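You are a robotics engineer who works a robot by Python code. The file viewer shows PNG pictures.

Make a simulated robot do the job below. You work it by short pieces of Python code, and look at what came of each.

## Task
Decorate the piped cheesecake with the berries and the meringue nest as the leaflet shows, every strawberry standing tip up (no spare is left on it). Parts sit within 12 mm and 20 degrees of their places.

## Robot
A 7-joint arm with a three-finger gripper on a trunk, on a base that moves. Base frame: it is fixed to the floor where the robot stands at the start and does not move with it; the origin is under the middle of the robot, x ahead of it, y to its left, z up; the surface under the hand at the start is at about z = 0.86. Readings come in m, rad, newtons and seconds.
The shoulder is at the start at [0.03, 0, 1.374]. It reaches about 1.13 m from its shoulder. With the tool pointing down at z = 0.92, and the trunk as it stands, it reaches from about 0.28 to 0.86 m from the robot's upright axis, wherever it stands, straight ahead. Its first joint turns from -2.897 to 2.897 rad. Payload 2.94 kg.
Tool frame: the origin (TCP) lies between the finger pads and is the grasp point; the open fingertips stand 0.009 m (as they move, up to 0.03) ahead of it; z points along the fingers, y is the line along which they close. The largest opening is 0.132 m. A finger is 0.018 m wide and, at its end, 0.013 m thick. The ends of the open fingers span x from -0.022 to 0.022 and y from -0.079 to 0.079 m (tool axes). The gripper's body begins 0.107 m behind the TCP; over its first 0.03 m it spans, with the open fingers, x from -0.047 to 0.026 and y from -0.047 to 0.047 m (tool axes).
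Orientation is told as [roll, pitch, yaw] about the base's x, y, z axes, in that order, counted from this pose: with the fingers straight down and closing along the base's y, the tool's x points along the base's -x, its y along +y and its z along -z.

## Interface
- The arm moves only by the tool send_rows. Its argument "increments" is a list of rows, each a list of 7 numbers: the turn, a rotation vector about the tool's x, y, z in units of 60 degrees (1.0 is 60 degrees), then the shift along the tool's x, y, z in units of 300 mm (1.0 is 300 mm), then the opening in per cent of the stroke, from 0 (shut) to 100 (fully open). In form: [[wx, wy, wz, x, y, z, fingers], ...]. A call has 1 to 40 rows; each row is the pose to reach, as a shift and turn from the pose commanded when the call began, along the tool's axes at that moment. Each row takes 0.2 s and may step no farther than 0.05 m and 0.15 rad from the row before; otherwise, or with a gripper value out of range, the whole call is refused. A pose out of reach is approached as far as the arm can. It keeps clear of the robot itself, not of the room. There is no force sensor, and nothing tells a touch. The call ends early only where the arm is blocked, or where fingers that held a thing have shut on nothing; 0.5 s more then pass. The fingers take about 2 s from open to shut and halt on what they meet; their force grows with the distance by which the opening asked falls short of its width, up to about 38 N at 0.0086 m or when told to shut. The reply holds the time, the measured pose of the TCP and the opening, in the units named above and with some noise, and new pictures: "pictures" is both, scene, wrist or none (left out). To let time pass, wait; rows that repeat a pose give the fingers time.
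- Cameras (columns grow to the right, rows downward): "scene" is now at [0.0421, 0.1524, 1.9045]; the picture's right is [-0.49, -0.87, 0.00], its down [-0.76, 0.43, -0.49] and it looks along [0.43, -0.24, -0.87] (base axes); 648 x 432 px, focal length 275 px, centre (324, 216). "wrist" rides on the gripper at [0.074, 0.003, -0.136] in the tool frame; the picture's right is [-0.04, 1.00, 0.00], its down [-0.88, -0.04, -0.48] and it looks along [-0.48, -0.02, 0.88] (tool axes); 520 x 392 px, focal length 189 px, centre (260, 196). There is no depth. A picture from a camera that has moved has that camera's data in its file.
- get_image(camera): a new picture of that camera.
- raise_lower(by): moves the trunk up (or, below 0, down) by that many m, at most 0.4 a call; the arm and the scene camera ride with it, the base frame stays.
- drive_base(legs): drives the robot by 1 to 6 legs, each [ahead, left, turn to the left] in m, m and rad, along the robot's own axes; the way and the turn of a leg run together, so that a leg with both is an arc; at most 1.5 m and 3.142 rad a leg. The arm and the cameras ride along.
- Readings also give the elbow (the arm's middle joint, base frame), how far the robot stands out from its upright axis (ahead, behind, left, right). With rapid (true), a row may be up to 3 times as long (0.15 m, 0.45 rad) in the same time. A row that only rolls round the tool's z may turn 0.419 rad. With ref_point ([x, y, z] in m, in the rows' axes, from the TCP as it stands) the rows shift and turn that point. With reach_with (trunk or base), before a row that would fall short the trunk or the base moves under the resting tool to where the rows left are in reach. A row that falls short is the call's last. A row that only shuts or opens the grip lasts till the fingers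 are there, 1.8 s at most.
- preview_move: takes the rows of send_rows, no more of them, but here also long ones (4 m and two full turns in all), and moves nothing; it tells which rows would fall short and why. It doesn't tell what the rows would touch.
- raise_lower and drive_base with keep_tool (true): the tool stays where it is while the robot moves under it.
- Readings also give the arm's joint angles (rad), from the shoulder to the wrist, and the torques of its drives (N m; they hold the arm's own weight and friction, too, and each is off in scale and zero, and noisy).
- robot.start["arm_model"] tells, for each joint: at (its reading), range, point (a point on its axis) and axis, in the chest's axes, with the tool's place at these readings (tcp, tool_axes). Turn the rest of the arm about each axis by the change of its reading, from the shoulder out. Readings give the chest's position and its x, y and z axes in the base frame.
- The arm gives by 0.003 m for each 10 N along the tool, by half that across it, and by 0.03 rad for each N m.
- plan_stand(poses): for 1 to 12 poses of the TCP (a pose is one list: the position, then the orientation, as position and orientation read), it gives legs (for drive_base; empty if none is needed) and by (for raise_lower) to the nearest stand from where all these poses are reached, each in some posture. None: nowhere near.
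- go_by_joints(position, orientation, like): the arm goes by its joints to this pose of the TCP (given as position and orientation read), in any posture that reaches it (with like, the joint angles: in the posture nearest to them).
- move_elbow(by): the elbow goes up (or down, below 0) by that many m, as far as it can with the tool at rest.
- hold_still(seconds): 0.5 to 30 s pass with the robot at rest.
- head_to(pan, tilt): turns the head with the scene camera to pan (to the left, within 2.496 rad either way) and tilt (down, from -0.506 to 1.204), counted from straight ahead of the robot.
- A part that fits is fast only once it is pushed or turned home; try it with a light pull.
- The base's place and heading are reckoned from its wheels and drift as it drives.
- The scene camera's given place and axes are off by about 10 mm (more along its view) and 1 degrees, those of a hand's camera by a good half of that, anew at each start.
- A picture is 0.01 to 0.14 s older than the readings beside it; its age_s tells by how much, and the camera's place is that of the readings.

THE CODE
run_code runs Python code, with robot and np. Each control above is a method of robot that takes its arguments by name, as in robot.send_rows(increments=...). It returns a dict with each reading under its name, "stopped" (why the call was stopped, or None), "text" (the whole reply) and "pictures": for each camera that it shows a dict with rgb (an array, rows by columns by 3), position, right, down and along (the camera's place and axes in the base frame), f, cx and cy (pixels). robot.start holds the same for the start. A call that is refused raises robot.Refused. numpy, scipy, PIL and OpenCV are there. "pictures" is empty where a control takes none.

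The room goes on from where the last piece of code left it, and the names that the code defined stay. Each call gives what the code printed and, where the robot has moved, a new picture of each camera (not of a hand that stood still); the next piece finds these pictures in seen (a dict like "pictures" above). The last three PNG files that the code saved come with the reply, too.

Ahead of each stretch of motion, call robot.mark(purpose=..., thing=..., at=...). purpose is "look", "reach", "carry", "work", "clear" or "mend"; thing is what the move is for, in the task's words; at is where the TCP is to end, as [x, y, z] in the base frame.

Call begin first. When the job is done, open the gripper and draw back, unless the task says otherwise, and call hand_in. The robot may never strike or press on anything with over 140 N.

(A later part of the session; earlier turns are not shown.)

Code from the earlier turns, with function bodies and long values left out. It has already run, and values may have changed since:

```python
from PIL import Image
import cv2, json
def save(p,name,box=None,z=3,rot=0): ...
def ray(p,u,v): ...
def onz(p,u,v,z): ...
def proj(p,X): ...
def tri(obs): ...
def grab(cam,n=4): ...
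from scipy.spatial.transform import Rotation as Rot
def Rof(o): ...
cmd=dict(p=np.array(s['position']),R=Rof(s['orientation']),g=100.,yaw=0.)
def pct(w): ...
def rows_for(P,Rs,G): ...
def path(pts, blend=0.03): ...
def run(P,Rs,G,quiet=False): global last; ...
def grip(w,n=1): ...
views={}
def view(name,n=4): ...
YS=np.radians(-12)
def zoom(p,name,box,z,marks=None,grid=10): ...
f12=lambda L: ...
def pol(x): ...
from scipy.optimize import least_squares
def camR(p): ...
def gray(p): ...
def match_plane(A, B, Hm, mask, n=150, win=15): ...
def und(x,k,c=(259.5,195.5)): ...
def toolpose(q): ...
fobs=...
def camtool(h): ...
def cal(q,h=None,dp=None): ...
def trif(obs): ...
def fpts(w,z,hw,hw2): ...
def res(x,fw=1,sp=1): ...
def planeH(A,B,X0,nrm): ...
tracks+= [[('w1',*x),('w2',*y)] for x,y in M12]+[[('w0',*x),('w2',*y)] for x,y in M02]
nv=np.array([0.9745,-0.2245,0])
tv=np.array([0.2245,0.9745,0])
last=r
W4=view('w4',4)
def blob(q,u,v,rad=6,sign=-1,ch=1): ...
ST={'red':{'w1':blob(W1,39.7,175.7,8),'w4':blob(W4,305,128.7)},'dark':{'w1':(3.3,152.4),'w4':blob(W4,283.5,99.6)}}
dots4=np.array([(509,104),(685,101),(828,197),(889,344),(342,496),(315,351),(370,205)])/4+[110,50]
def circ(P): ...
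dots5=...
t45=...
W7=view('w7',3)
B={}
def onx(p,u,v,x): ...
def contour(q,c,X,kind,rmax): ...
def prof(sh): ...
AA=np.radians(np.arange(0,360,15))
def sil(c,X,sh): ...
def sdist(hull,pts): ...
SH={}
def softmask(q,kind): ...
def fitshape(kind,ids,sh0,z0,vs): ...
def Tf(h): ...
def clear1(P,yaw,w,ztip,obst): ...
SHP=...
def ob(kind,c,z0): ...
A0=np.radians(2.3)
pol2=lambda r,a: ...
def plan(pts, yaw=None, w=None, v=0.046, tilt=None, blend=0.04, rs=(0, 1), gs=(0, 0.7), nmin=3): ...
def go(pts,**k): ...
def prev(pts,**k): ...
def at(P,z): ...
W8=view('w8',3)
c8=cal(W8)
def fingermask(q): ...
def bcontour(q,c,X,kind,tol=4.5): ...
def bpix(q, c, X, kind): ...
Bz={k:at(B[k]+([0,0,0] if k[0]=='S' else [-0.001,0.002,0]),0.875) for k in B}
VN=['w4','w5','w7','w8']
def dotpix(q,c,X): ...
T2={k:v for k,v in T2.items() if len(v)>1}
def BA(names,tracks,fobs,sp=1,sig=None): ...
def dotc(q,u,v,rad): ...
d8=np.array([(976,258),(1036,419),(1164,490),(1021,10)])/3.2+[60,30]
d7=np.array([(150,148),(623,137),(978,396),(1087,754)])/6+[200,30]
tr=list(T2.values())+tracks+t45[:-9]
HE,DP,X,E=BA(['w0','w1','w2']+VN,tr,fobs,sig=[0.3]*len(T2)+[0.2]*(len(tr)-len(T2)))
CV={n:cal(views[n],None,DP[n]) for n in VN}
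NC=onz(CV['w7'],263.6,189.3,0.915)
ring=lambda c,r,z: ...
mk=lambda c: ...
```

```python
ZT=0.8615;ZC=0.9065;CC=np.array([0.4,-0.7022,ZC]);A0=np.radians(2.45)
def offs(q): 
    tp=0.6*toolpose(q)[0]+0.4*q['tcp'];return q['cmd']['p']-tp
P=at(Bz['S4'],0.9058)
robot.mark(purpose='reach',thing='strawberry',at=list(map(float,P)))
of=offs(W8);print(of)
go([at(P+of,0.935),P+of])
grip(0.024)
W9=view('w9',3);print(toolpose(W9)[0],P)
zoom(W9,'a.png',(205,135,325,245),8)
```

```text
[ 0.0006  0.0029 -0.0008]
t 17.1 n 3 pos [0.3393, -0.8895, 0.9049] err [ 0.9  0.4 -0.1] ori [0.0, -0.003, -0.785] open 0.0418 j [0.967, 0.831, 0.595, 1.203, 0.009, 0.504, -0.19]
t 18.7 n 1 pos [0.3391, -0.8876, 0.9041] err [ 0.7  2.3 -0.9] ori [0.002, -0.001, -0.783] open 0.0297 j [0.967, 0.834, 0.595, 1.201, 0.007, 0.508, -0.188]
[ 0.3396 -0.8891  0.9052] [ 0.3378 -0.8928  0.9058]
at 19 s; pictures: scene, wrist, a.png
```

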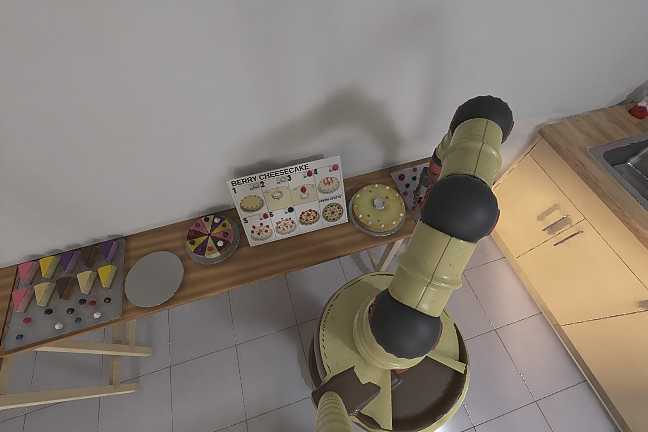

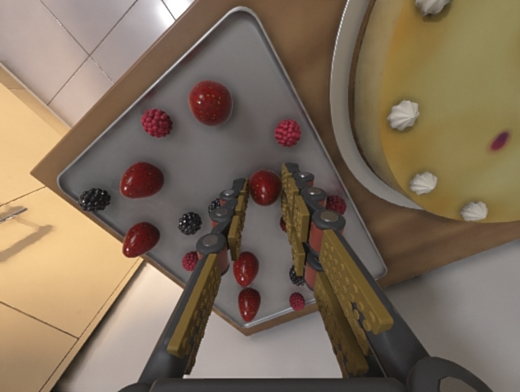

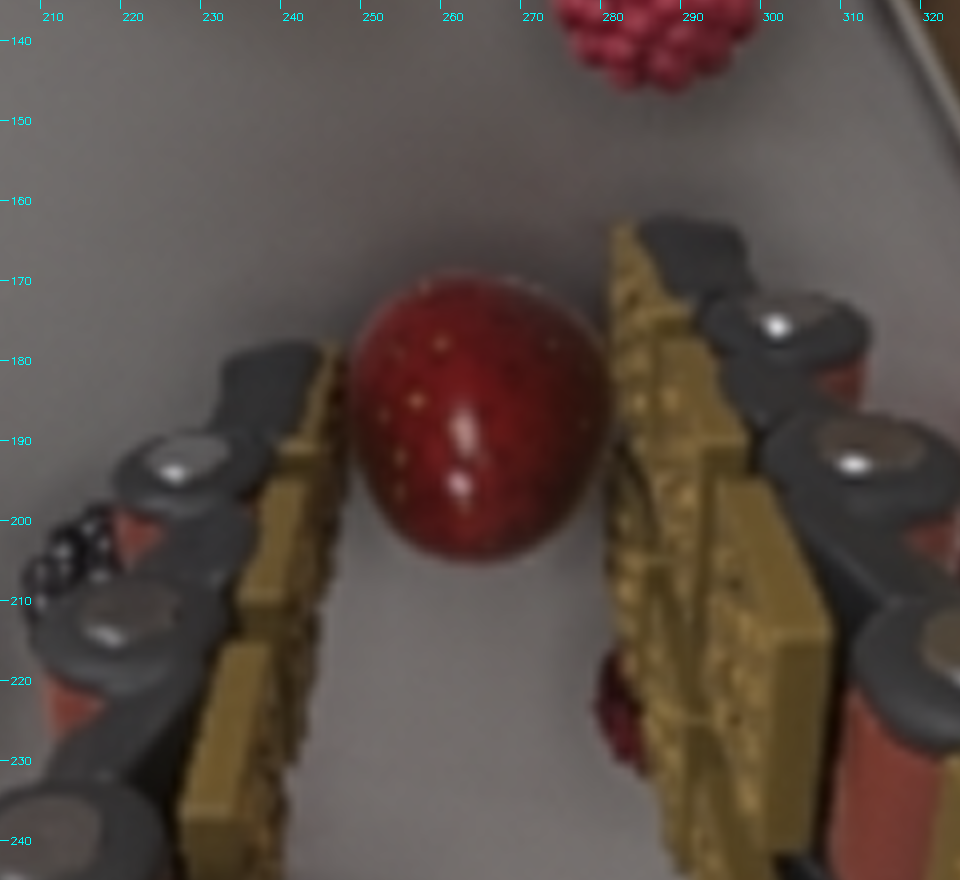

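```python
NC=np.array([0.4003,-0.7033,0.91])
robot.mark(purpose='carry',thing='strawberry',at=[0.4003,-0.7033,0.954])
go([at(cmd['p'],1.0),at(NC,1.0),at(NC,0.976)])
W10=view('w10',3);c10=cal(W10);print(toolpose(W10)[0])
ct=camtool(HE)
def held(q,kind,zt):
    # centre of the held berry in the tool frame, its height there taken as known
    c=cal(q);tp,Rp=toolpose(q);X=tp+Rp@[0,0,zt]
    p=contour(q,c,X+[0,0,0.005*(kind=='S')],kind,30);uv=proj(c,X);hw=SH[kind][0][0]/0.17*189
    p=p[np.abs(p[:,0]-uv[0])<hw*0.8];p=p[np.abs(sdist(sil(c,X,SH[kind][0]),p))<6]
    o=least_squares(lambda d:np.r_[sdist(sil(c,X+Rp@[d[0]/1000,d[1]/1000,0],SH[kind][0]),p)-d[2],d[1]*0.5],[0.1,0.1,0],loss='cauchy',f_scale=0.8)
    return o.x,len(p)
print(held(W9,'S',0.0345),held(W10,'S',0.0345))
zoom(W10,'a.png',(205,125,325,235),8,marks=mk(c10))
```

```text
t 21.2 n 10 pos [0.399, -0.7032, 0.9738] err [-1.3  0.1 -2.2] ori [0.003, -0.001, -0.786] open 0.0297 j [0.675, 0.511, 0.703, 1.52, 0.009, 0.401, 0.099]
[ 0.3998 -0.7024  0.9737]
(array([-0.8168, -0.9405,  0.3222]), 19) (array([-0.7945, -0.7765, -0.0073]), 21)
at 21 s; pictures: scene, wrist, a.png
```

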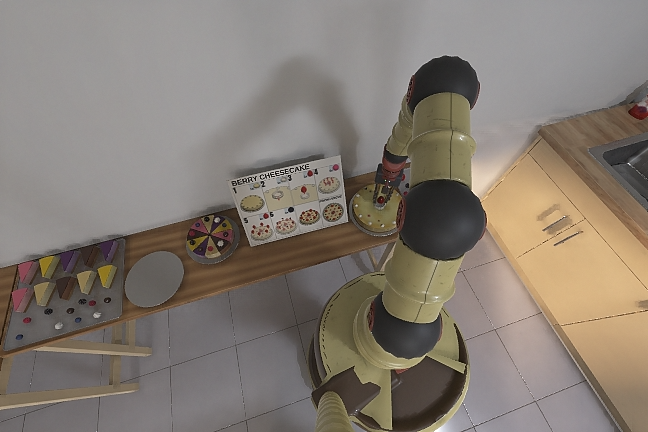

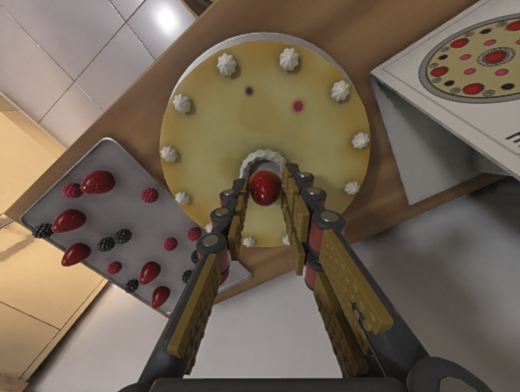

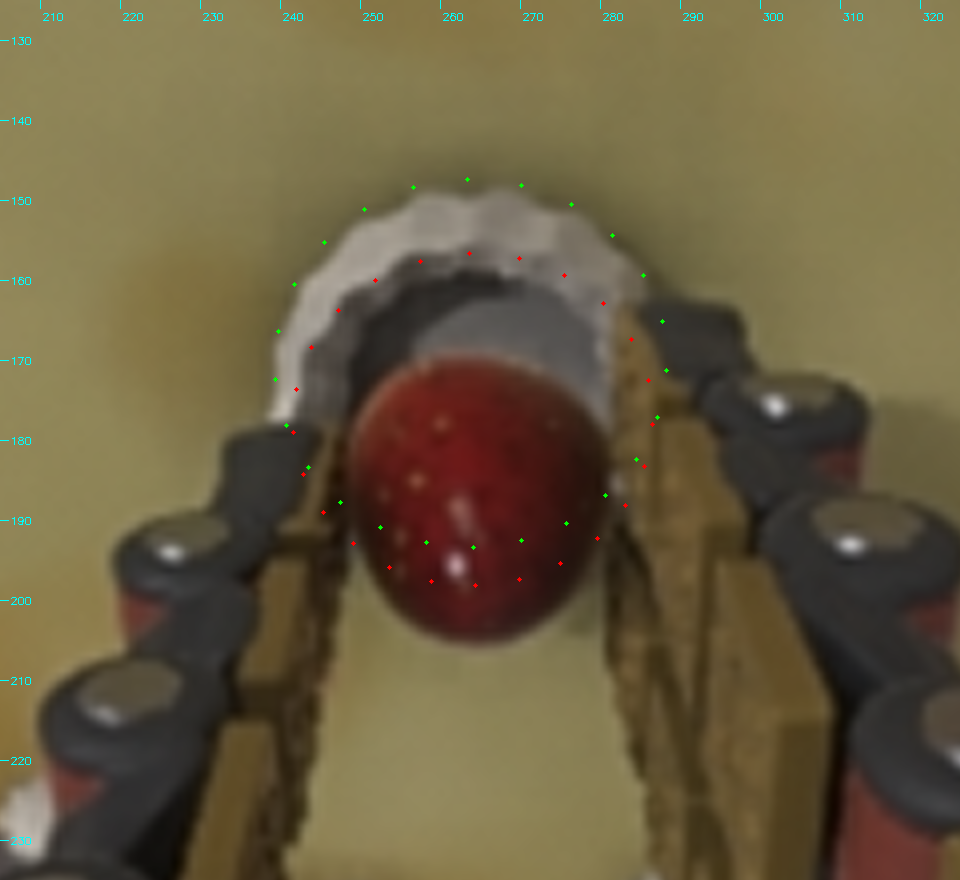

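```python
print(last['joint torques'])
go([at(NC,0.9535)])
W11=view('w11',3);c11=cal(W11);print(toolpose(W11)[0],last['joint torques'],held(W11,'S',0.0345))
zoom(W11,'a.png',(205,125,325,235),8)
```

```text
[-0.77, -29.36, -21.15, -7.95, 0.12, -0.17, 0.01]
t 22.0 n 3 pos [0.4004, -0.705, 0.9534] err [ 0.1 -1.7 -0.1] ori [0.0, 0.001, -0.784] open 0.0297 j [0.675, 0.555, 0.71, 1.489, 0.005, 0.382, 0.103]
[ 0.4017 -0.7039  0.9543] [-0.04, -30.23, -20.22, -7.22, 0.36, -0.1, -0.1] (array([-1.2416, -1.0195, -0.2804]), 20)
at 22 s; pictures: scene, wrist, a.png
```

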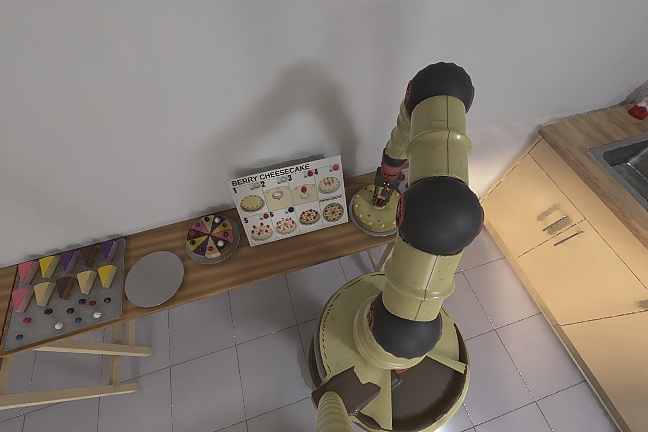

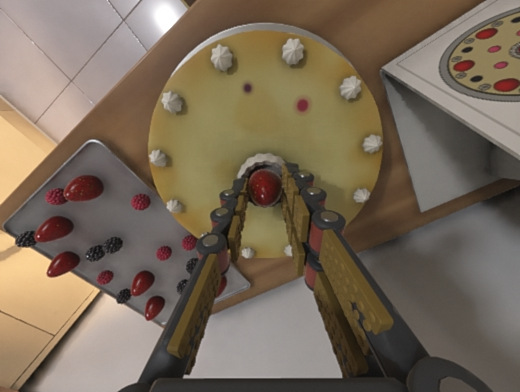

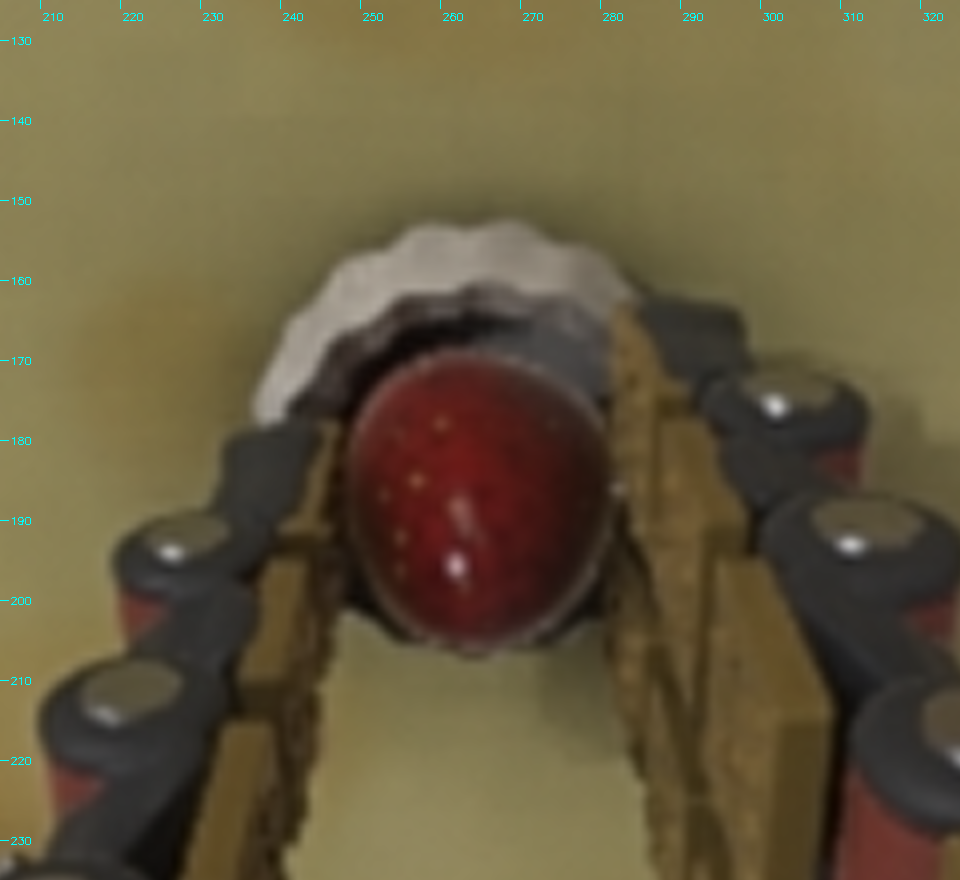

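```python
robot.mark(purpose='clear',thing='strawberry',at=[0.4003,-0.7033,1.0])
grip(0.040)
W12=view('w12',3);print(toolpose(W12)[0],held(W12,'S',0.0345))
zoom(W12,'a.png',(205,125,325,235),6)
SHP['S']=([0,0.010,0.02,0.03,0.039],[0.009,0.0148,0.0135,0.009,0.003])
tray={k:Bz[k].copy() for k in Bz if k!='S4'}
CAKEOB=(CC,np.array([0.858,0.868,0.869,0.92]),[0.125,0.125,0.111,0.109])
def rimclear(P,yaw,w):
    R=Rof([0,0,yaw]);pts=np.array([P+R@[x,sg*(w/2+0.011),0] for hx,sg in((0.009,-1),(0.022,1)) for x in(-hx,hx)])
    n_,t_=pts@nv,pts@tv;return min((n_-0.426).min(),(0.721-n_).min(),(-0.738-t_).min(),(t_+0.949).min())
WP={'S':0.044,'R':0.032,'B':0.033};WR={'S':0.037,'R':0.026,'B':0.027};HT={'S':0.007,'R':0.005,'B':0.005}
RAD={'S':0.0868,'R':0.0476,'B':0.0878};AOF={'S':-15,'R':15,'B':15}
slot=lambda kind,i:pol2(RAD[kind],A0+np.radians(AOF[kind]+60*i))
cake={f'D{i}':ob('D',pol2(0.098,A0+i*np.pi/6),ZC) for i in range(12)};cake['N']=ob('N',NC,ZC);cake['SC']=ob('S',NC,ZC+0.004)
BASE=np.array([-0.025,-0.366])
j1=lambda P:-np.arctan2(P[1]-BASE[1],P[0]-BASE[0])
YG=np.radians(np.arange(-225,141,5.))
def table(P,w,zt,obst): return {k:np.array([min(0.03,clear1(P,y,w,zt,{k:v})[0]) for y in YG]) for k,v in obst.items()}
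def mktabs():
    global PT,QT
    PT={}
    for k in tray:
        o_={j:ob(j[0],tray[j],ZT) for j in tray if j!=k};o_['cake']=CAKEOB
        PT[k]=table(tray[k],WP[k[0]],ZT+HT[k[0]],o_)
        PT[k]['rim']=np.array([max(0.004,rimclear(tray[k],y,WP[k[0]])+0.008) for y in YG])
        # wall: the camera must not point at it
        PT[k]['lim']=np.array([(-1 if abs(-j1(tray[k])-y)>2.9 or (tray[k]@nv+0.115*max(0,Rof([0,0,y])[:,0]@nv)+0.04*abs(Rof([0,0,y])[:,1]@nv)*(Rof([0,0,y])[:,0]@nv>-0.3))>0.725 else 0.03) for y in YG])
    QT={}
    for kind in 'RSB':
        for i in range(6):
            o_=dict(cake);o_.update({f'{kk}p{j}':ob(kk,slot(kk,j),ZC) for kk in 'RSB' for j in range(6) if (kk,j)!=(kind,i) and f'{kk}p{j}' not in cake})
            o_.pop(f'{kind}p{i}',None)
            QT[f'{kind}p{i}']=table(slot(kind,i),WR[kind],ZC+HT[kind],o_);QT[f'{kind}p{i}']['lim']=np.where(np.abs(-j1(slot(kind,i))-YG)>2.92,-1,0.03)
mktabs()
pen=lambda c,c0,wt:wt*np.clip(c0-c*1000,0,None)**2
DY=np.degrees(np.abs(YG[:,None]-YG[None]));RC=DY*0.3+np.clip(DY-60,0,None)
def evalseq(seq,y0,trayset,cakeset):
    ts=set(trayset);cs=set(cakeset);cost=RC[np.argmin(abs(YG-y0))].copy();bp=[];cl=[];first=True
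    for k,sl in seq:
        ts.discard(k)
        c1_=np.min([v for j,v in PT[k].items() if j in ts or j in('cake','rim','lim')],0);c2_=np.min([v for j,v in QT[sl].items() if j in cs or j=='lim'],0);cs.add(sl)
        for c_,c0,wt in((c1_,10,4),(c2_,8,6)):
            if not first:
                M=cost[:,None]+RC;bp.append(M.argmin(0));cost=M.min(0)
            first=False;cost=cost+pen(c_,c0,wt);cl.append(c_)
    i=cost.argmin();tot=cost[i];idx=[i]
    for b_ in bp[::-1]: i=b_[i];idx.append(i)
    idx=idx[::-1];return tot,[YG[i] for i in idx],[c_[i] for c_,i in zip(cl,idx)]
import random,time
def optimise(seq,T=25):
    f=lambda s_:evalseq(s_,cmd['yaw'],tray,cake)[0];cur=list(seq);fc=f(cur);best=(fc,cur);t0=time.time()
    while time.time()-t0<T:
        temp=60*(1-(time.time()-t0)/T)**2+1;i=random.randrange(len(cur));js=[j for j in range(len(cur)) if j!=i and cur[j][0][0]==cur[i][0][0]]
        if not js: continue
        j=random.choice(js);n_=list(cur);m=random.random()
        if m<0.35:n_[i],n_[j]=(cur[j][0],cur[i][1]),(cur[i][0],cur[j][1])
        elif m<0.6:n_[i],n_[j]=(cur[i][0],cur[j][1]),(cur[j][0],cur[i][1])
        else:n_.insert(j,n_.pop(i))
        fn_=f(n_)
        if fn_<fc or random.random()<np.exp((fc-fn_)/temp):cur,fc=n_,fn_
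        if fc<best[0]:best=(fc,cur)
    tot,ys,cs=evalseq(best[1],cmd['yaw'],tray,cake);print(tot);out=[]
    for i,(k,sl) in enumerate(best[1]):
        print(k,round(np.degrees(ys[2*i])),round(cs[2*i]*1000,1),'->',sl,round(np.degrees(ys[2*i+1])),round(cs[2*i+1]*1000,1));out.append((k,ys[2*i],sl,ys[2*i+1]))
    return out
seq=[(k,f'{kind}p{i}') for kind in 'RSB' for i,k in enumerate([j for j in tray if j[0]==kind])]
PLAN=optimise(seq)
```

```text
!! clock: 22.9
position: [0.3998, -0.7053, 0.9544]
orientation: [0.003, 0.0, -0.782]
opening: 0.0341
joint angles: [0.679, 0.555, 0.71, 1.491, 0.017, 0.38, 0.087]
joint torques: [-0.92, -30.68, -20.9, -7.62, 0.07, -0.2, 0.02]
elbow: [0.2419, -0.5812, 1.5917]
joints allow a turn about the tool's z of: [2.793, -2.967]
trunk travel left (down, up): [-0.438, 0.102]
robot x, y, heading: [-0.0542, -0.3634, 0.003]
stands out: [0.519, 0.278, 0.27, 0.405]
chest position: [-0.0483, -0.3677, 1.3732]
chest axes: [[1.0, -0.0006, -0.0043], [0.0006, 1.0, 0.0022], [0.0043, -0.0022, 1.0]]
head pan, tilt: [-0.517, 1.052]
stopped in row 1: the arm was blocked; the commanded pose is now the measured one
t 22.9 n 1 pos [0.3998, -0.7053, 0.9544] err [-0.5 -2.   0.9] ori [0.003, 0.0, -0.782] open 0.0341 j [0.679, 0.555, 0.71, 1.491, 0.017, 0.38, 0.087]
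[ 0.4006 -0.7038  0.9542] (array([-1.6988,  1.5936, -0.3946]), 26)
1499.630616237727
R6 -10 11.3 -> Rp2 -30 8.5
R5 -85 4.0 -> Rp1 -85 10.2
R2 -115 4.6 -> Rp4 -120 8.4
R4 -145 11.3 -> Rp0 -145 9.0
R1 -175 4.5 -> Rp5 -195 6.2
R3 -195 16.0 -> Rp3 -190 7.3
S1 -190 15.7 -> Sp2 -145 5.8
S3 -95 10.2 -> Sp3 -85 5.8
S7 -70 4.0 -> Sp4 -25 5.8
S6 -25 20.1 -> Sp5 35 5.8
S5 35 22.8 -> Sp0 95 5.8
S2 95 11.2 -> Sp1 120 5.8
B5 105 21.4 -> Bp0 105 4.4
B3 45 11.8 -> Bp5 45 4.4
B6 -15 30.0 -> Bp4 -15 4.4
B4 -75 12.6 -> Bp3 -75 4.4
B1 -90 5.9 -> Bp2 -135 4.4
B2 -190 30.0 -> Bp1 -190 4.4
at 23 s; pictures: scene, wrist, a.png
```

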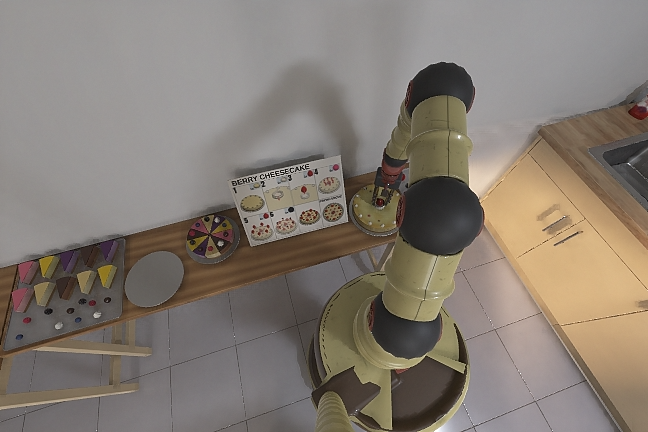

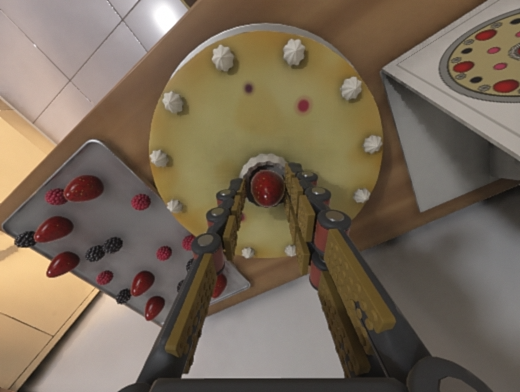

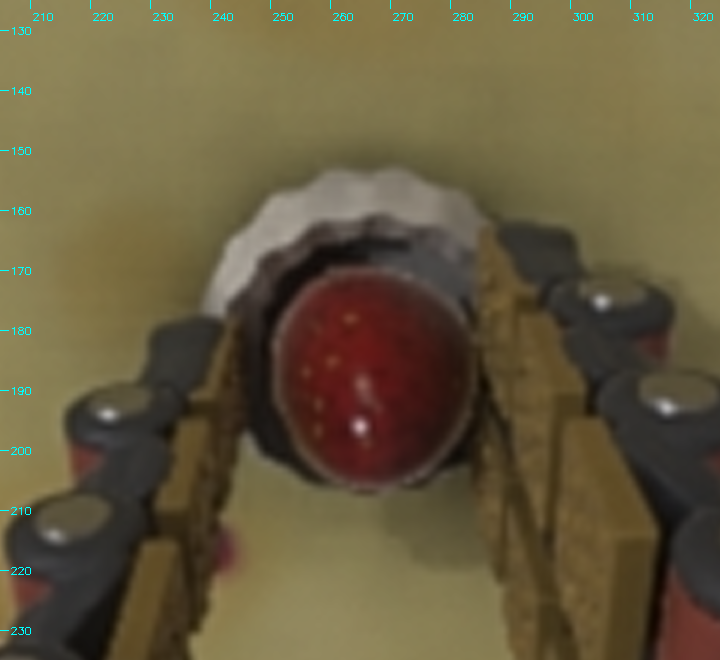

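```python
def resync(r):
    cmd['p']=np.array(r['position']);cmd['R']=Rof(r['orientation'])
resync(last);cmd['p']=0.5*(cmd['p']+toolpose(W12)[0]);cmd['yaw']=-0.782
class Halt(Exception): pass
def run(P,Rs,G,quiet=False):
    global last
    r=robot.send_rows(increments=rows_for(P,Rs,G));last=r
    cmd.update(p=np.array(P[-1]),R=Rs[-1],g=float(G[-1]))
    e=np.array(r['position'])-cmd['p']
    print('t',r['clock'],'n',len(P),'pos',r['position'],'err',np.round(e*1000,1),'ori',r['orientation'],'open',r['opening'],'j7',r['joint angles'][6])
    if r['stopped'] or np.linalg.norm(e)>0.007:
        print('!!',r['text']);resync(r) if r['stopped'] else None;raise Halt()
    return r
ZM={'S':0.871,'R':0.8712,'B':0.8725}   # height of the widest place on the tray
TIP={'S':0.0292,'R':0.028,'B':0.0281}
nview=[20]
def look(n=2):
    nview[0]+=1;q=view(f'w{nview[0]}',n);return q,cal(q)
def locate(q,c,X,kind):
    X=np.array(X,float)
    for i in range(2):
        p=bpix(q,c,X,kind)
        if p is None: return None
        X=onz(c,*p,X[2])
    return X
NAME={'S':'strawberry','R':'raspberry','B':'blackberry'}
job={}
def Rtool(yaw,tilt): return Rof([0,0,yaw])@Rot.from_rotvec(tilt).as_matrix()
def approach(k,yaw,tilt=(0,0,0),ht=None):
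    kind=k[0];ht=HT[kind] if ht is None else ht
    zt=ZT+ht+TIP[kind]-ZM[kind];R=Rtool(yaw,tilt);X=at(tray[k],ZM[kind]);P=X-R@[0,0,zt]
    job.clear();job.update(k=k,kind=kind,zt=zt,tilt=tilt)
    robot.mark(purpose='reach',thing=NAME[kind],at=list(map(float,P)))
    go([at(cmd['p'],1.015),at(P,1.005),at(P,0.942)],yaw=yaw,tilt=tilt,w=WP[kind],rs=(0.15,0.93),gs=(0.2,0.5),blend=0.032)
    q,c=look();Y=locate(q,c,X,kind);job.update(q=q,X=X,Y=Y)
    print(k,'seen-map mm',None if Y is None else np.round((Y-X)*1000,1))
    zoom(q,'a.png',(165,100,365,260),4,marks=[proj(c,at(x,0.871)) for x in tray.values()],grid=20)
    return Y is not None and np.linalg.norm(Y-X)<0.004
ASK={'S':0.0265,'R':0.016,'B':0.017}
def pick():
    kind=job['kind'];X=job['X'] if job['Y'] is None else 0.35*job['X']+0.65*job['Y']
    P=X-cmd['R']@[0,0,job['zt']]
    go([at(P,P[2]+0.025),P],nmin=4)
    r=grip(ASK[kind]);q,c=look();tp=toolpose(q)[0];job['zpick']=0.5*(tp[2]+r['position'][2]);job['w']=r['opening'];job['q1']=q
    try: job['held']=held(q,kind,job['zt'])[0]
    except Exception as e: job['held']=np.zeros(3);print(e)
    print('zpick',job['zpick'],'held',job['held']);zoom(q,'b.png',(215,145,315,230),6)
    return r['opening']>ASK[kind]+0.001
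k,y1,sl,y2=PLAN[0]
print(approach(k,y1,tilt=(0,-np.radians(6),0),ht=0.006))
save(grab('scene',3),'b.png',(330,100,470,250),6)
```

```text
t 25.8 n 12 pos [0.4871, -0.9803, 0.9431] err [0.2 0.1 1.1] ori [-0.002, -0.1, -0.175] open 0.0322 j7 -0.791
R6 seen-map mm [-1.1  0.4  0. ]
True
at 26 s; pictures: scene, wrist, a.png, b.png
```

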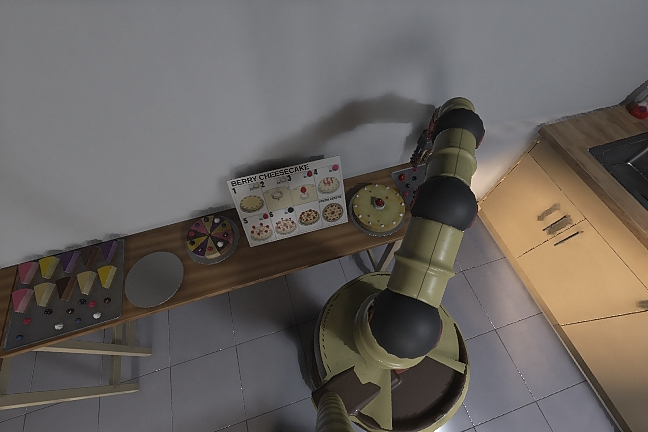

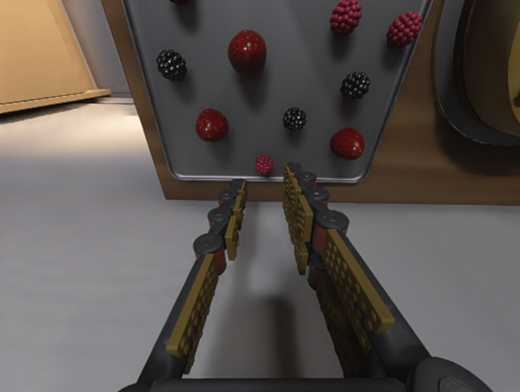

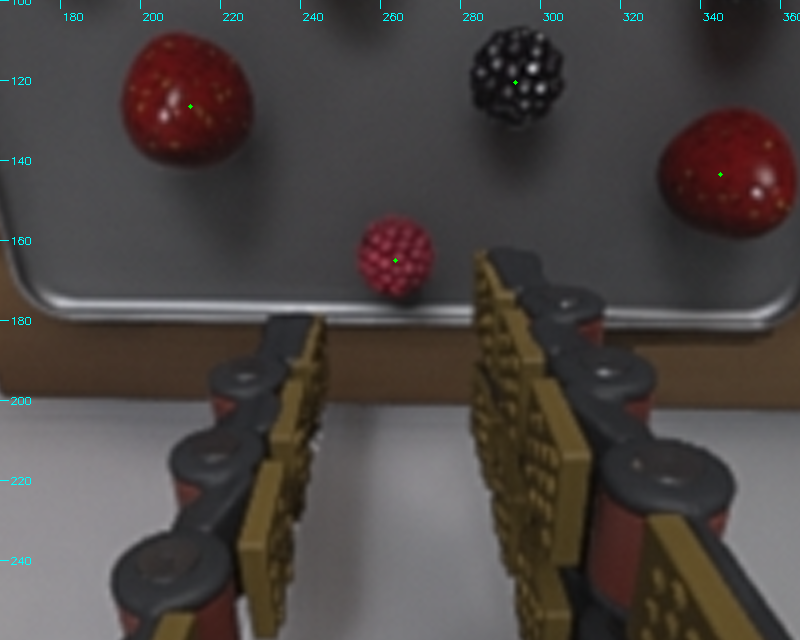

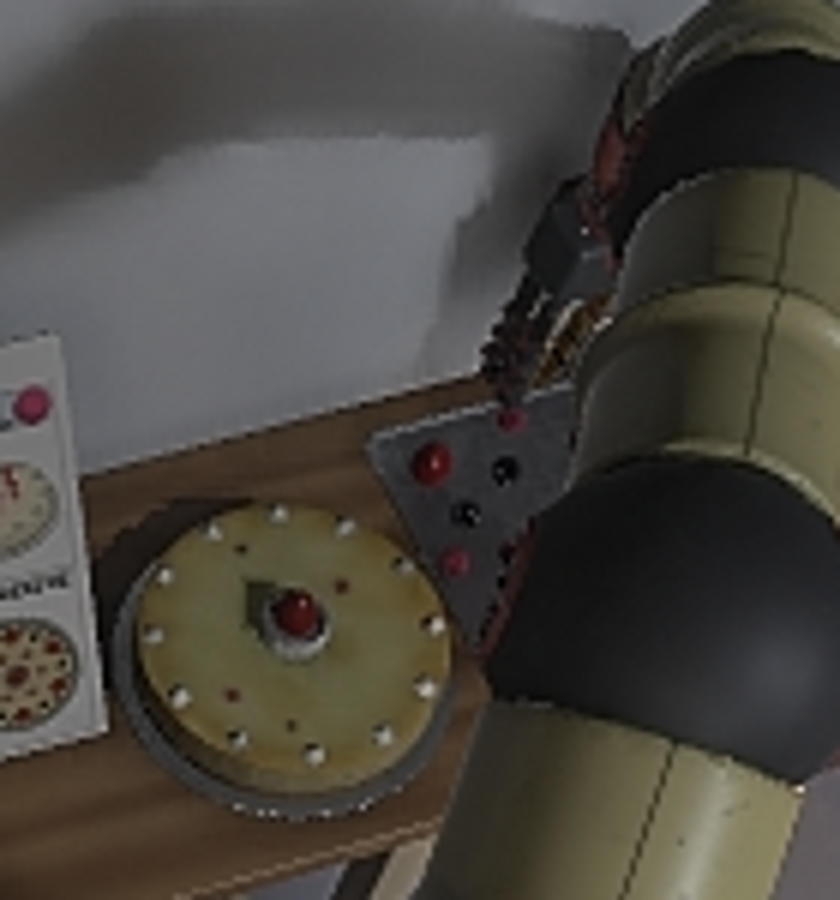

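```python
q=job['q'];c=cal(q)
def ridge(q,u0,v0,u1,v1):
    t=np.linspace(0,1,200);xs=(u0+(u1-u0)*t).astype(np.float32);ys=(v0+(v1-v0)*t).astype(np.float32)
    g=cv2.remap(q['rgb'][...,2].astype(np.float32),xs[None],ys[None],cv2.INTER_CUBIC)[0];i=g.argmax();return xs[i],ys[i]
def edge(q,u0,v0,u1,v1):
    t=np.linspace(0,1,200);xs=(u0+(u1-u0)*t).astype(np.float32);ys=(v0+(v1-v0)*t).astype(np.float32)
    g=cv2.remap((q['rgb'][...,0]-q['rgb'][...,2]).astype(np.float32),xs[None],ys[None],cv2.INTER_LINEAR)[0];i=np.argmax(g>0.5*(g[0]+g[-1]));return xs[i],ys[i]
c9=cal(W9);c11=cal(W11)
for z in(0.86,0.865,0.87,0.875):
    print(z,'right rim t',[round(onz(cc,*edge(qq,*l),z)@tv,4) for qq,cc,l in((W4,CV['w4'],(85,205,64,205)),(q,c,(165,100,138,100)),(W9,c9,(215,296,205,306)))],
      'left rim t',[round(onz(cc,*edge(qq,*l),z)@tv,4) for qq,cc,l in((W4,CV['w4'],(155,100,172,100)),(q,c,(385,100,410,100)),(W9,c9,(275,80,300,80)))],
      'back',[round(onz(cc,*edge(qq,*l),z)@nv,4) for qq,cc,l in((W4,CV['w4'],(110,226,110,239)),(q,c,(215,168,215,190)))],round(onz(c,215,174,z)@nv,4))
```

```text
0.86 right rim t [np.float64(-0.9614), np.float64(-0.9571), np.float64(-0.947)] left rim t [np.float64(-0.7317), np.float64(-0.7242), np.float64(-0.7298)] back [np.float64(0.7279), np.float64(0.7249)] 0.7152
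0.865 right rim t [np.float64(-0.9554), np.float64(-0.9544), np.float64(-0.9412)] left rim t [np.float64(-0.7294), np.float64(-0.7274), np.float64(-0.7305)] back [np.float64(0.7237), np.float64(0.722)] 0.7126
0.87 right rim t [np.float64(-0.9494), np.float64(-0.9517), np.float64(-0.9354)] left rim t [np.float64(-0.7272), np.float64(-0.7306), np.float64(-0.7312)] back [np.float64(0.7195), np.float64(0.7191)] 0.7099
0.875 right rim t [np.float64(-0.9434), np.float64(-0.949), np.float64(-0.9295)] left rim t [np.float64(-0.7249), np.float64(-0.7338), np.float64(-0.7319)] back [np.float64(0.7153), np.float64(0.7162)] 0.7072
at 26 s; pictures: none, as the robot has not moved
```

```python
def pick(yaw=None):
    kind=job['kind'];X=job['X'] if job['Y'] is None else 0.35*job['X']+0.65*job['Y']
    yaw=cmd['yaw'] if yaw is None else yaw
    P=X-Rtool(yaw,job['tilt'])@[0,0,job['zt']]
    go([at(P,P[2]+0.025),P],nmin=4,yaw=yaw,rs=(0,0.7))
    r=grip(ASK[kind]);q,c=look();tp=toolpose(q)[0];job['zpick']=0.5*(tp[2]+r['position'][2]);job['w']=r['opening'];job['q1']=q
    try: job['held']=held(q,kind,job['zt'])[0]
    except Exception as e: job['held']=np.zeros(3);print(e)
    print('zpick',job['zpick'],'held',job['held']);zoom(q,'b.png',(215,145,315,230),6)
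    return r['opening']>ASK[kind]+0.001
print([(y,clear1(tray['R6'],np.radians(y),0.032,ZT+0.006,{j:ob(j[0],tray[j],ZT) for j in tray if j!='R6'})) for y in(0,4,8,12)])
job['zt']+=0.0005
print(pick(np.radians(5)))
```

```text
[(0, (np.float64(0.008876280881394744), 'B6')), (4, (np.float64(0.007935439238504647), 'B6')), (8, (np.float64(0.007485319406645359), 'B6')), (12, (np.float64(0.0075658883961099935), 'B6'))]
t 27.3 n 4 pos [0.4862, -0.981, 0.8951] err [ 0.1 -0.2 -0.8] ori [0.001, -0.103, 0.083] open 0.0322 j7 -1.073
t 28.7 n 1 pos [0.486, -0.9795, 0.8961] err [-0.1  1.3  0.2] ori [0.002, -0.1, 0.083] open 0.021 j7 -1.073
zpick 0.8965763598827088 held [0.7141 0.1461 1.2149]
True
at 29 s; pictures: scene, wrist, b.png
```

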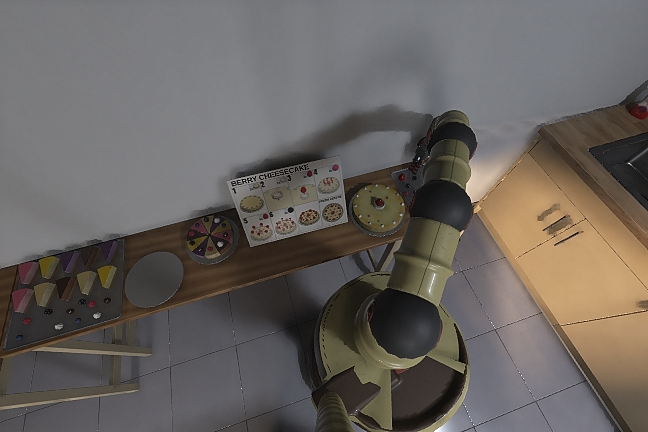

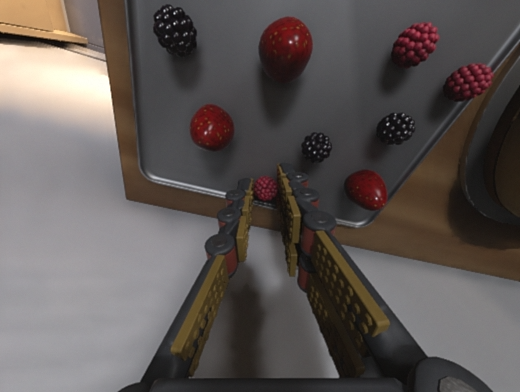

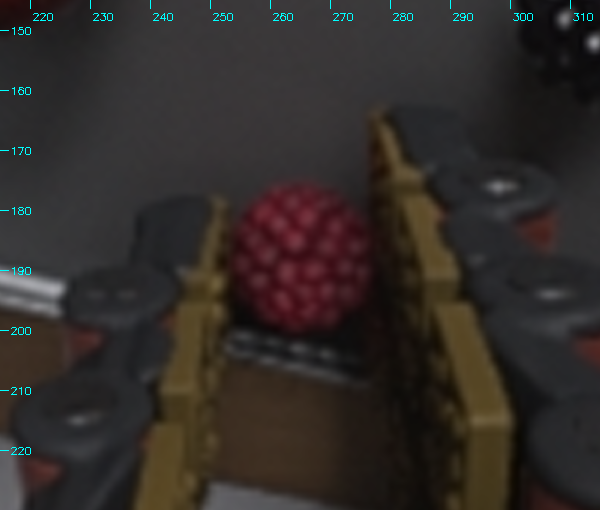

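```python
ASK.update(R=0.018,B=0.018);WR.update(R=0.028,B=0.028);WP.update(R=0.032,B=0.033);HT.update(S=0.009,R=0.0055,B=0.0055)
SHP['R']=([0,0.01,0.016,0.021],[0.007,0.011,0.009,0.003]);SHP['B']=([0,0.011,0.018,0.024],[0.007,0.011,0.009,0.003]);SHP['N']=([0,0.019],[0.026,0.0255]);cake['N']=ob('N',NC,ZC)
def rimmode(k,yaw):
    P=tray[k];w=WP[k[0]];R=Rof([0,0,yaw])
    L=np.array([(x,sg*y,0) for hx,sg in((0.009,-1),(0.022,1)) for x in np.linspace(-hx,hx,12) for y in np.linspace(0.01,w/2+0.0115,6)])
    pts=P+L@R.T;n_,t_=pts@nv,pts@tv;d=np.min([n_-0.4245,0.716-n_,-0.7345-t_,t_+0.9465],0)
    if d.min()>0.0025: return 0.03,0,HT[k[0]]
    if k[0]=='S': return 0.009,0,0.013
    x=L[d<0.002,0]
    if len(x)==0: x=L[[d.argmin()],0]
    if x.min()>0.006: return 0.006,np.radians(12),0.009
    if x.max()<-0.006: return 0.006,-np.radians(12),0.009
    return -0.01,0,0.012
def mk2():
    mktabs()
    for k in tray: PT[k]['rim']=np.array([rimmode(k,y)[0] for y in YG])
mk2();PT['R6']={'lim':np.where(abs(YG-cmd['yaw'])<0.02,0.03,-1)}
_ev=evalseq
evalseq=lambda s_,*a:_ev(s_,*a) if s_[0][0]=='R6' else (1e9,)
PLAN=optimise([(p[0],p[2]) for p in PLAN],40);evalseq=_ev
print([(p[0],rimmode(p[0],p[1])) for p in PLAN])
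print(Rtool(0,(0,0.2,0))@[0.02,0,0])
```

```text
1725.0693539196757
R6 5 30.0 -> Rp3 30 9.2
R5 80 6.0 -> Rp1 55 9.8
R4 -5 13.1 -> Rp2 -15 7.5
R3 -50 12.1 -> Rp5 -60 9.4
R2 -120 6.0 -> Rp4 -130 6.7
R1 -175 4.5 -> Rp0 -135 7.5
S5 -140 12.4 -> Sp2 -140 5.3
S3 -140 9.0 -> Sp3 -125 5.3
S6 -115 16.9 -> Sp4 -65 5.3
S7 -55 9.0 -> Sp5 -5 5.3
S1 -5 30.0 -> Sp0 55 5.3
S2 55 13.1 -> Sp1 115 5.3
B5 105 26.5 -> Bp0 105 3.1
B4 55 30.0 -> Bp5 45 3.1
B3 45 11.3 -> Bp4 -15 3.1
B6 -75 30.0 -> Bp3 -75 3.1
B1 -105 6.0 -> Bp2 -135 3.1
B2 -190 30.0 -> Bp1 -190 3.1
[('R6', (0.006, np.float64(-0.20943951023931956), 0.009)), ('R5', (0.006, np.float64(-0.20943951023931956), 0.009)), ('R4', (0.03, 0, 0.0055)), ('R3', (0.03, 0, 0.0055)), ('R2', (0.006, np.float64(0.20943951023931956), 0.009)), ('R1', (0.006, np.float64(-0.20943951023931956), 0.009)), ('S5', (0.03, 0, 0.009)), ('S3', (0.009, 0, 0.013)), ('S6', (0.03, 0, 0.009)), ('S7', (0.009, 0, 0.013)), ('S1', (0.03, 0, 0.009)), ('S2', (0.03, 0, 0.009)), ('B5', (0.03, 0, 0.0055)), ('B4', (0.03, 0, 0.0055)), ('B3', (0.03, 0, 0.0055)), ('B6', (0.03, 0, 0.0055)), ('B1', (0.006, np.float64(-0.20943951023931956), 0.009)), ('B2', (0.03, 0, 0.0055))]
[-0.0196  0.      0.004 ]
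at 29 s; pictures: none, as the robot has not moved
```

```python
DZ=0.0458
def cakemarks(c):
    m=[]
    for k,(P,zs,rs) in cake.items():
        X=at(P,ZC+(0.004 if k[0]=='D' else 0.01))
        if (X-c['position'])@c['along']>0.03: m.append(proj(c,X))
    return m
def carry(sl,yaw,hover=0.03):
    kind=job['kind'];S=slot(kind,int(sl[2]));R=Rtool(yaw,job['tilt'])
    P=S-R@[np.clip(job['held'][0],-3,3)/1000,0,job['zt']];P[2]=job['zpick']+DZ;job.update(sl=sl,P=P,S=S)
    robot.mark(purpose='carry',thing=NAME[kind],at=list(map(float,P)))
    zs=1.015
    go([at(cmd['p'],zs),at(P,zs),at(P,P[2]+hover)],yaw=yaw,rs=(0.2,0.92),blend=0.035)
    q,c=look();job['q2']=q
    zoom(q,'c.png',(115,50,415,290),3,marks=cakemarks(c)+[(*proj(c,S),(255,0,255))],grid=20)
    return abs(last['opening']-job['w'])<0.0012
def place(d=(0,0,0)):
    kind=job['kind'];P=job['P']+d
    go([P],nmin=3);q,c=look();job['q3']=q;print('at',np.round((toolpose(q)[0]-P)*1000,1))
    robot.mark(purpose='clear',thing=NAME[kind],at=list(map(float,at(P,1.0))))
    grip(job['w']+0.007);q,c=look();job['q4']=q;print('after',np.round((toolpose(q)[0]-P)*1000,1))
    try: h=held(q,kind,job['zt'])[0]
    except Exception as e: h=np.zeros(3)
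    tp,Rp=toolpose(q);X=tp+Rp@[h[0]/1000,h[1]/1000,job['zt']];print('held',h,'set - slot mm',np.round((X-job['S'])[:2]*1000,1))
    cake[job['sl']]=ob(kind,job['S'],ZC);tray.pop(job['k'],None)
    Image.fromarray(np.hstack([zoom(job[n],None,(220,140,310,235),4.5,grid=20) for n in('q1','q3','q4')])).save('b.png')
k,y1,sl,y2=PLAN[0]
if carry(sl,y2): place()
```

```text
t 32.4 n 13 pos [0.3536, -0.7175, 0.9723] err [ 0.6 -0.1 -0.1] ori [-0.001, -0.101, 0.522] open 0.021 j7 -1.607
t 33.4 n 3 pos [0.3526, -0.7183, 0.9431] err [-0.4 -0.9  0.7] ori [-0.003, -0.101, 0.522] open 0.021 j7 -1.641
at [-0.  -1.   2.7]
t 34.1 n 1 pos [0.3529, -0.7182, 0.9428] err [-0.1 -0.8  0.4] ori [-0.001, -0.101, 0.524] open 0.0279 j7 -1.639
after [-0.7 -1.   1.2]
held [ 1.7562 -0.4342  0.6685] set - slot mm [-1.5 -2. ]
at 34 s; pictures: scene, wrist, c.png, b.png
```

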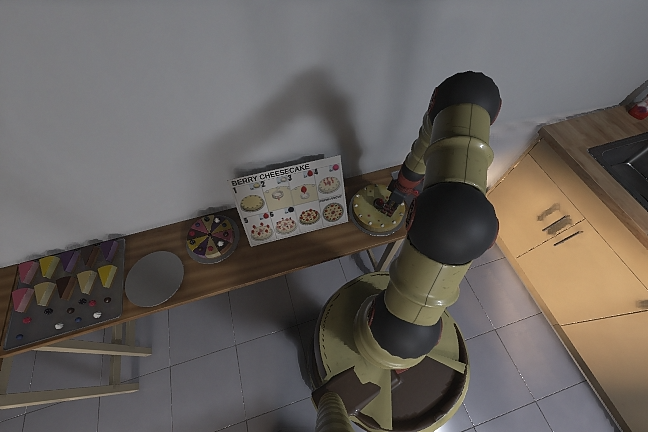

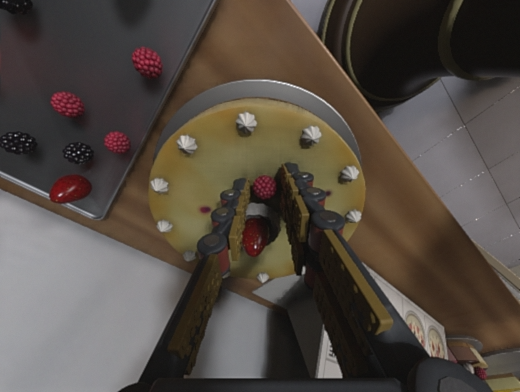

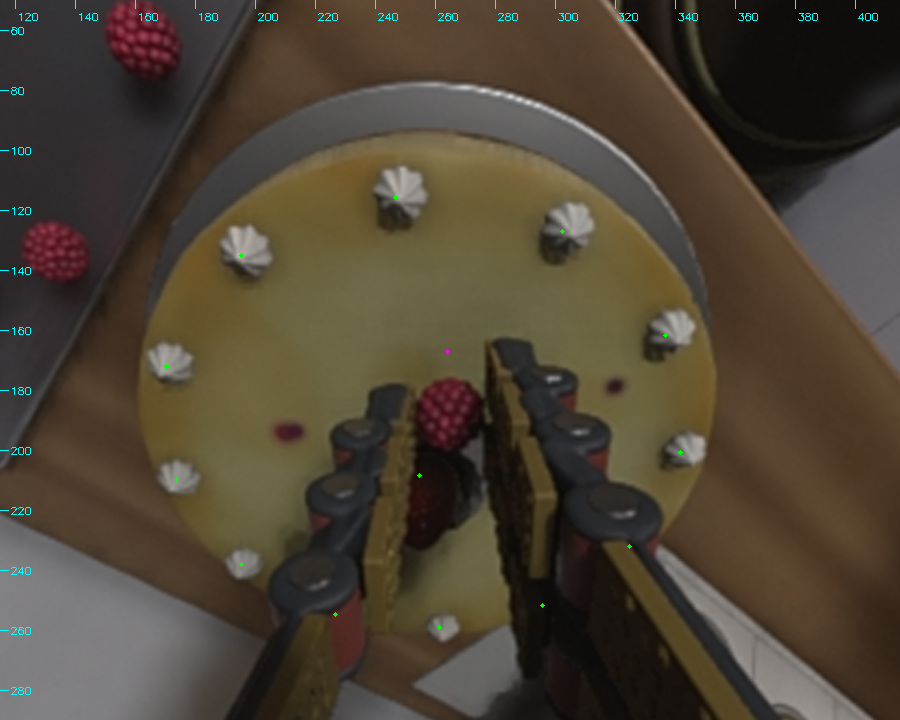

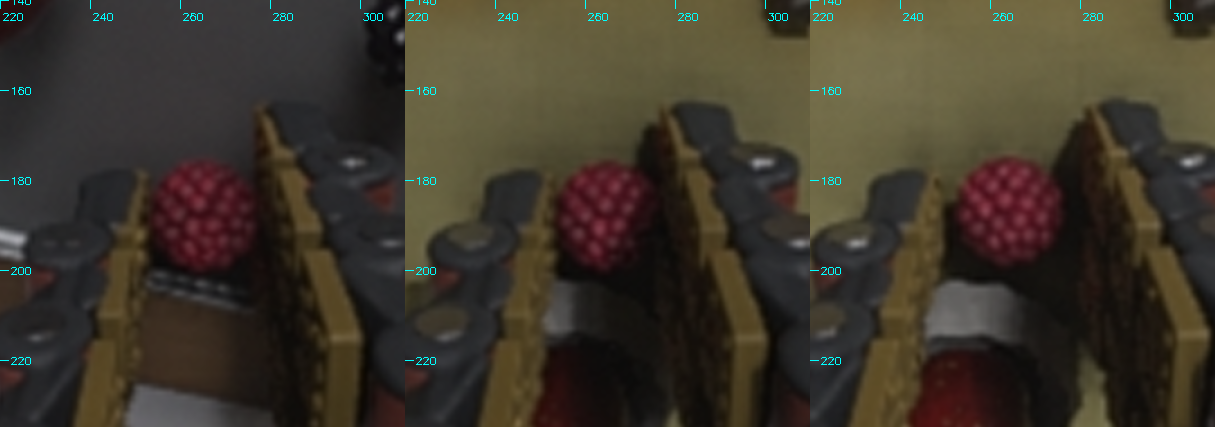

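```python
DZ=0.0445
def approach(k,yaw,tilt=None,ht=None):
    kind=k[0]
    if tilt is None: _,a_,ht=rimmode(k,yaw);tilt=(0,a_,0)
    zt=ZT+ht+TIP[kind]-ZM[kind];R=Rtool(yaw,tilt);X=at(tray[k],ZM[kind]);P=X-R@[0,0,zt]
    job.clear();job.update(k=k,kind=kind,zt=zt,tilt=tilt)
    robot.mark(purpose='reach',thing=NAME[kind],at=list(map(float,P)))
    pts=[at(cmd['p'],1.02),at(P,1.01),at(P,0.945)];L=path([cmd['p']]+pts,0.032)[1][-1];u0=(0.99-cmd['p'][2])/L
    go(pts,yaw=yaw,tilt=tilt,w=WP[kind],rs=(u0,0.95),gs=(u0+0.05,u0+0.3),blend=0.032)
    q,c=look();Y=locate(q,c,X,kind);job.update(q=q,X=X,Y=Y)
    print(k,'seen-map mm',None if Y is None else np.round((Y-X)*1000,1))
    w=WP[kind];fp=[(*proj(c,P+R@[x,sg*(w/2+y),TIP[kind]]),(255,0,255)) for hx,sg in((0.009,-1),(0.022,1)) for x in(-hx,hx) for y in(0,0.012)]
    zoom(q,'a.png',(165,90,365,250),4,marks=[proj(c,at(x,0.871)) for x in tray.values()]+fp,grid=20)
    return Y is not None and np.linalg.norm(Y-X)<0.004
k,y1,sl,y2=PLAN[1];print(approach(k,y1))
```

```text
t 37.3 n 11 pos [0.4022, -0.8636, 0.9442] err [-0.6  0.5 -0.8] ori [-0.003, -0.209, 1.397] open 0.0321 j7 -2.478
R5 seen-map mm [-2.3  2.1  0. ]
True
at 37 s; pictures: scene, wrist, a.png
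```

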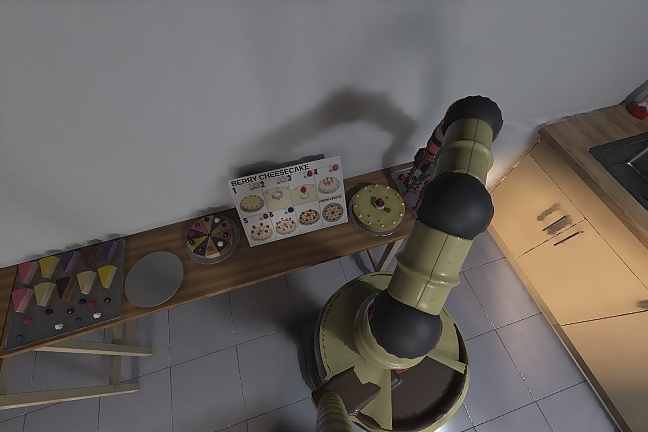

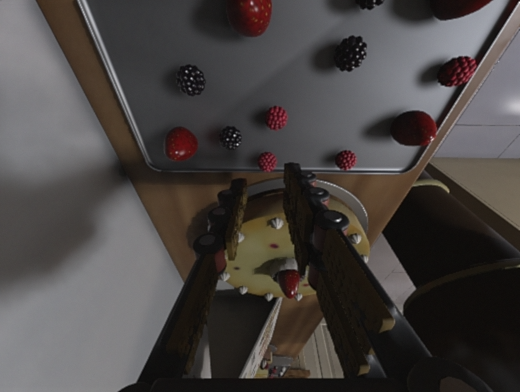

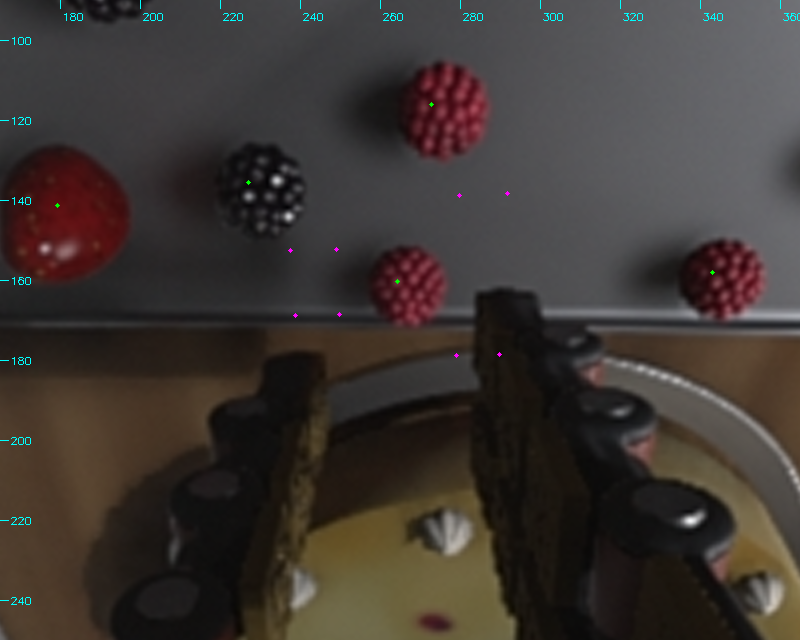

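```python
def pick(yaw=None):
    kind=job['kind'];X=job['X'] if job['Y'] is None else 0.15*job['X']+0.85*job['Y']
    yaw=cmd['yaw'] if yaw is None else yaw
    P=X-Rtool(yaw,job['tilt'])@[0,0,job['zt']]
    go([at(P,P[2]+0.025),P],nmin=4,yaw=yaw,rs=(0,0.7))
    r=grip(ASK[kind]);q,c=look();tp=toolpose(q)[0];job['zpick']=(tp[2]+r['position'][2]+P[2])/3;job['w']=r['opening'];job['q1']=q
    try: job['held']=held(q,kind,job['zt'])[0]
    except Exception as e: job['held']=np.zeros(3);print(e)
    print('zpick',round(job['zpick'],4),'held',job['held']);zoom(q,'b.png',(215,145,315,230),6)
    return r['opening']>ASK[kind]+0.001
print(pick())
```

```text
t 38.4 n 4 pos [0.4015, -0.8625, 0.8981] err [ 0.7 -0.2  0.2] ori [-0.003, -0.209, 1.397] open 0.0321 j7 -2.492
t 39.4 n 1 pos [0.4012, -0.8623, 0.8979] err [ 0.4  0.  -0. ] ori [-0.003, -0.209, 1.397] open 0.021 j7 -2.491
zpick 0.8979 held [-3.283   0.3637 -1.5652]
True
at 39 s; pictures: scene, wrist, b.png
```

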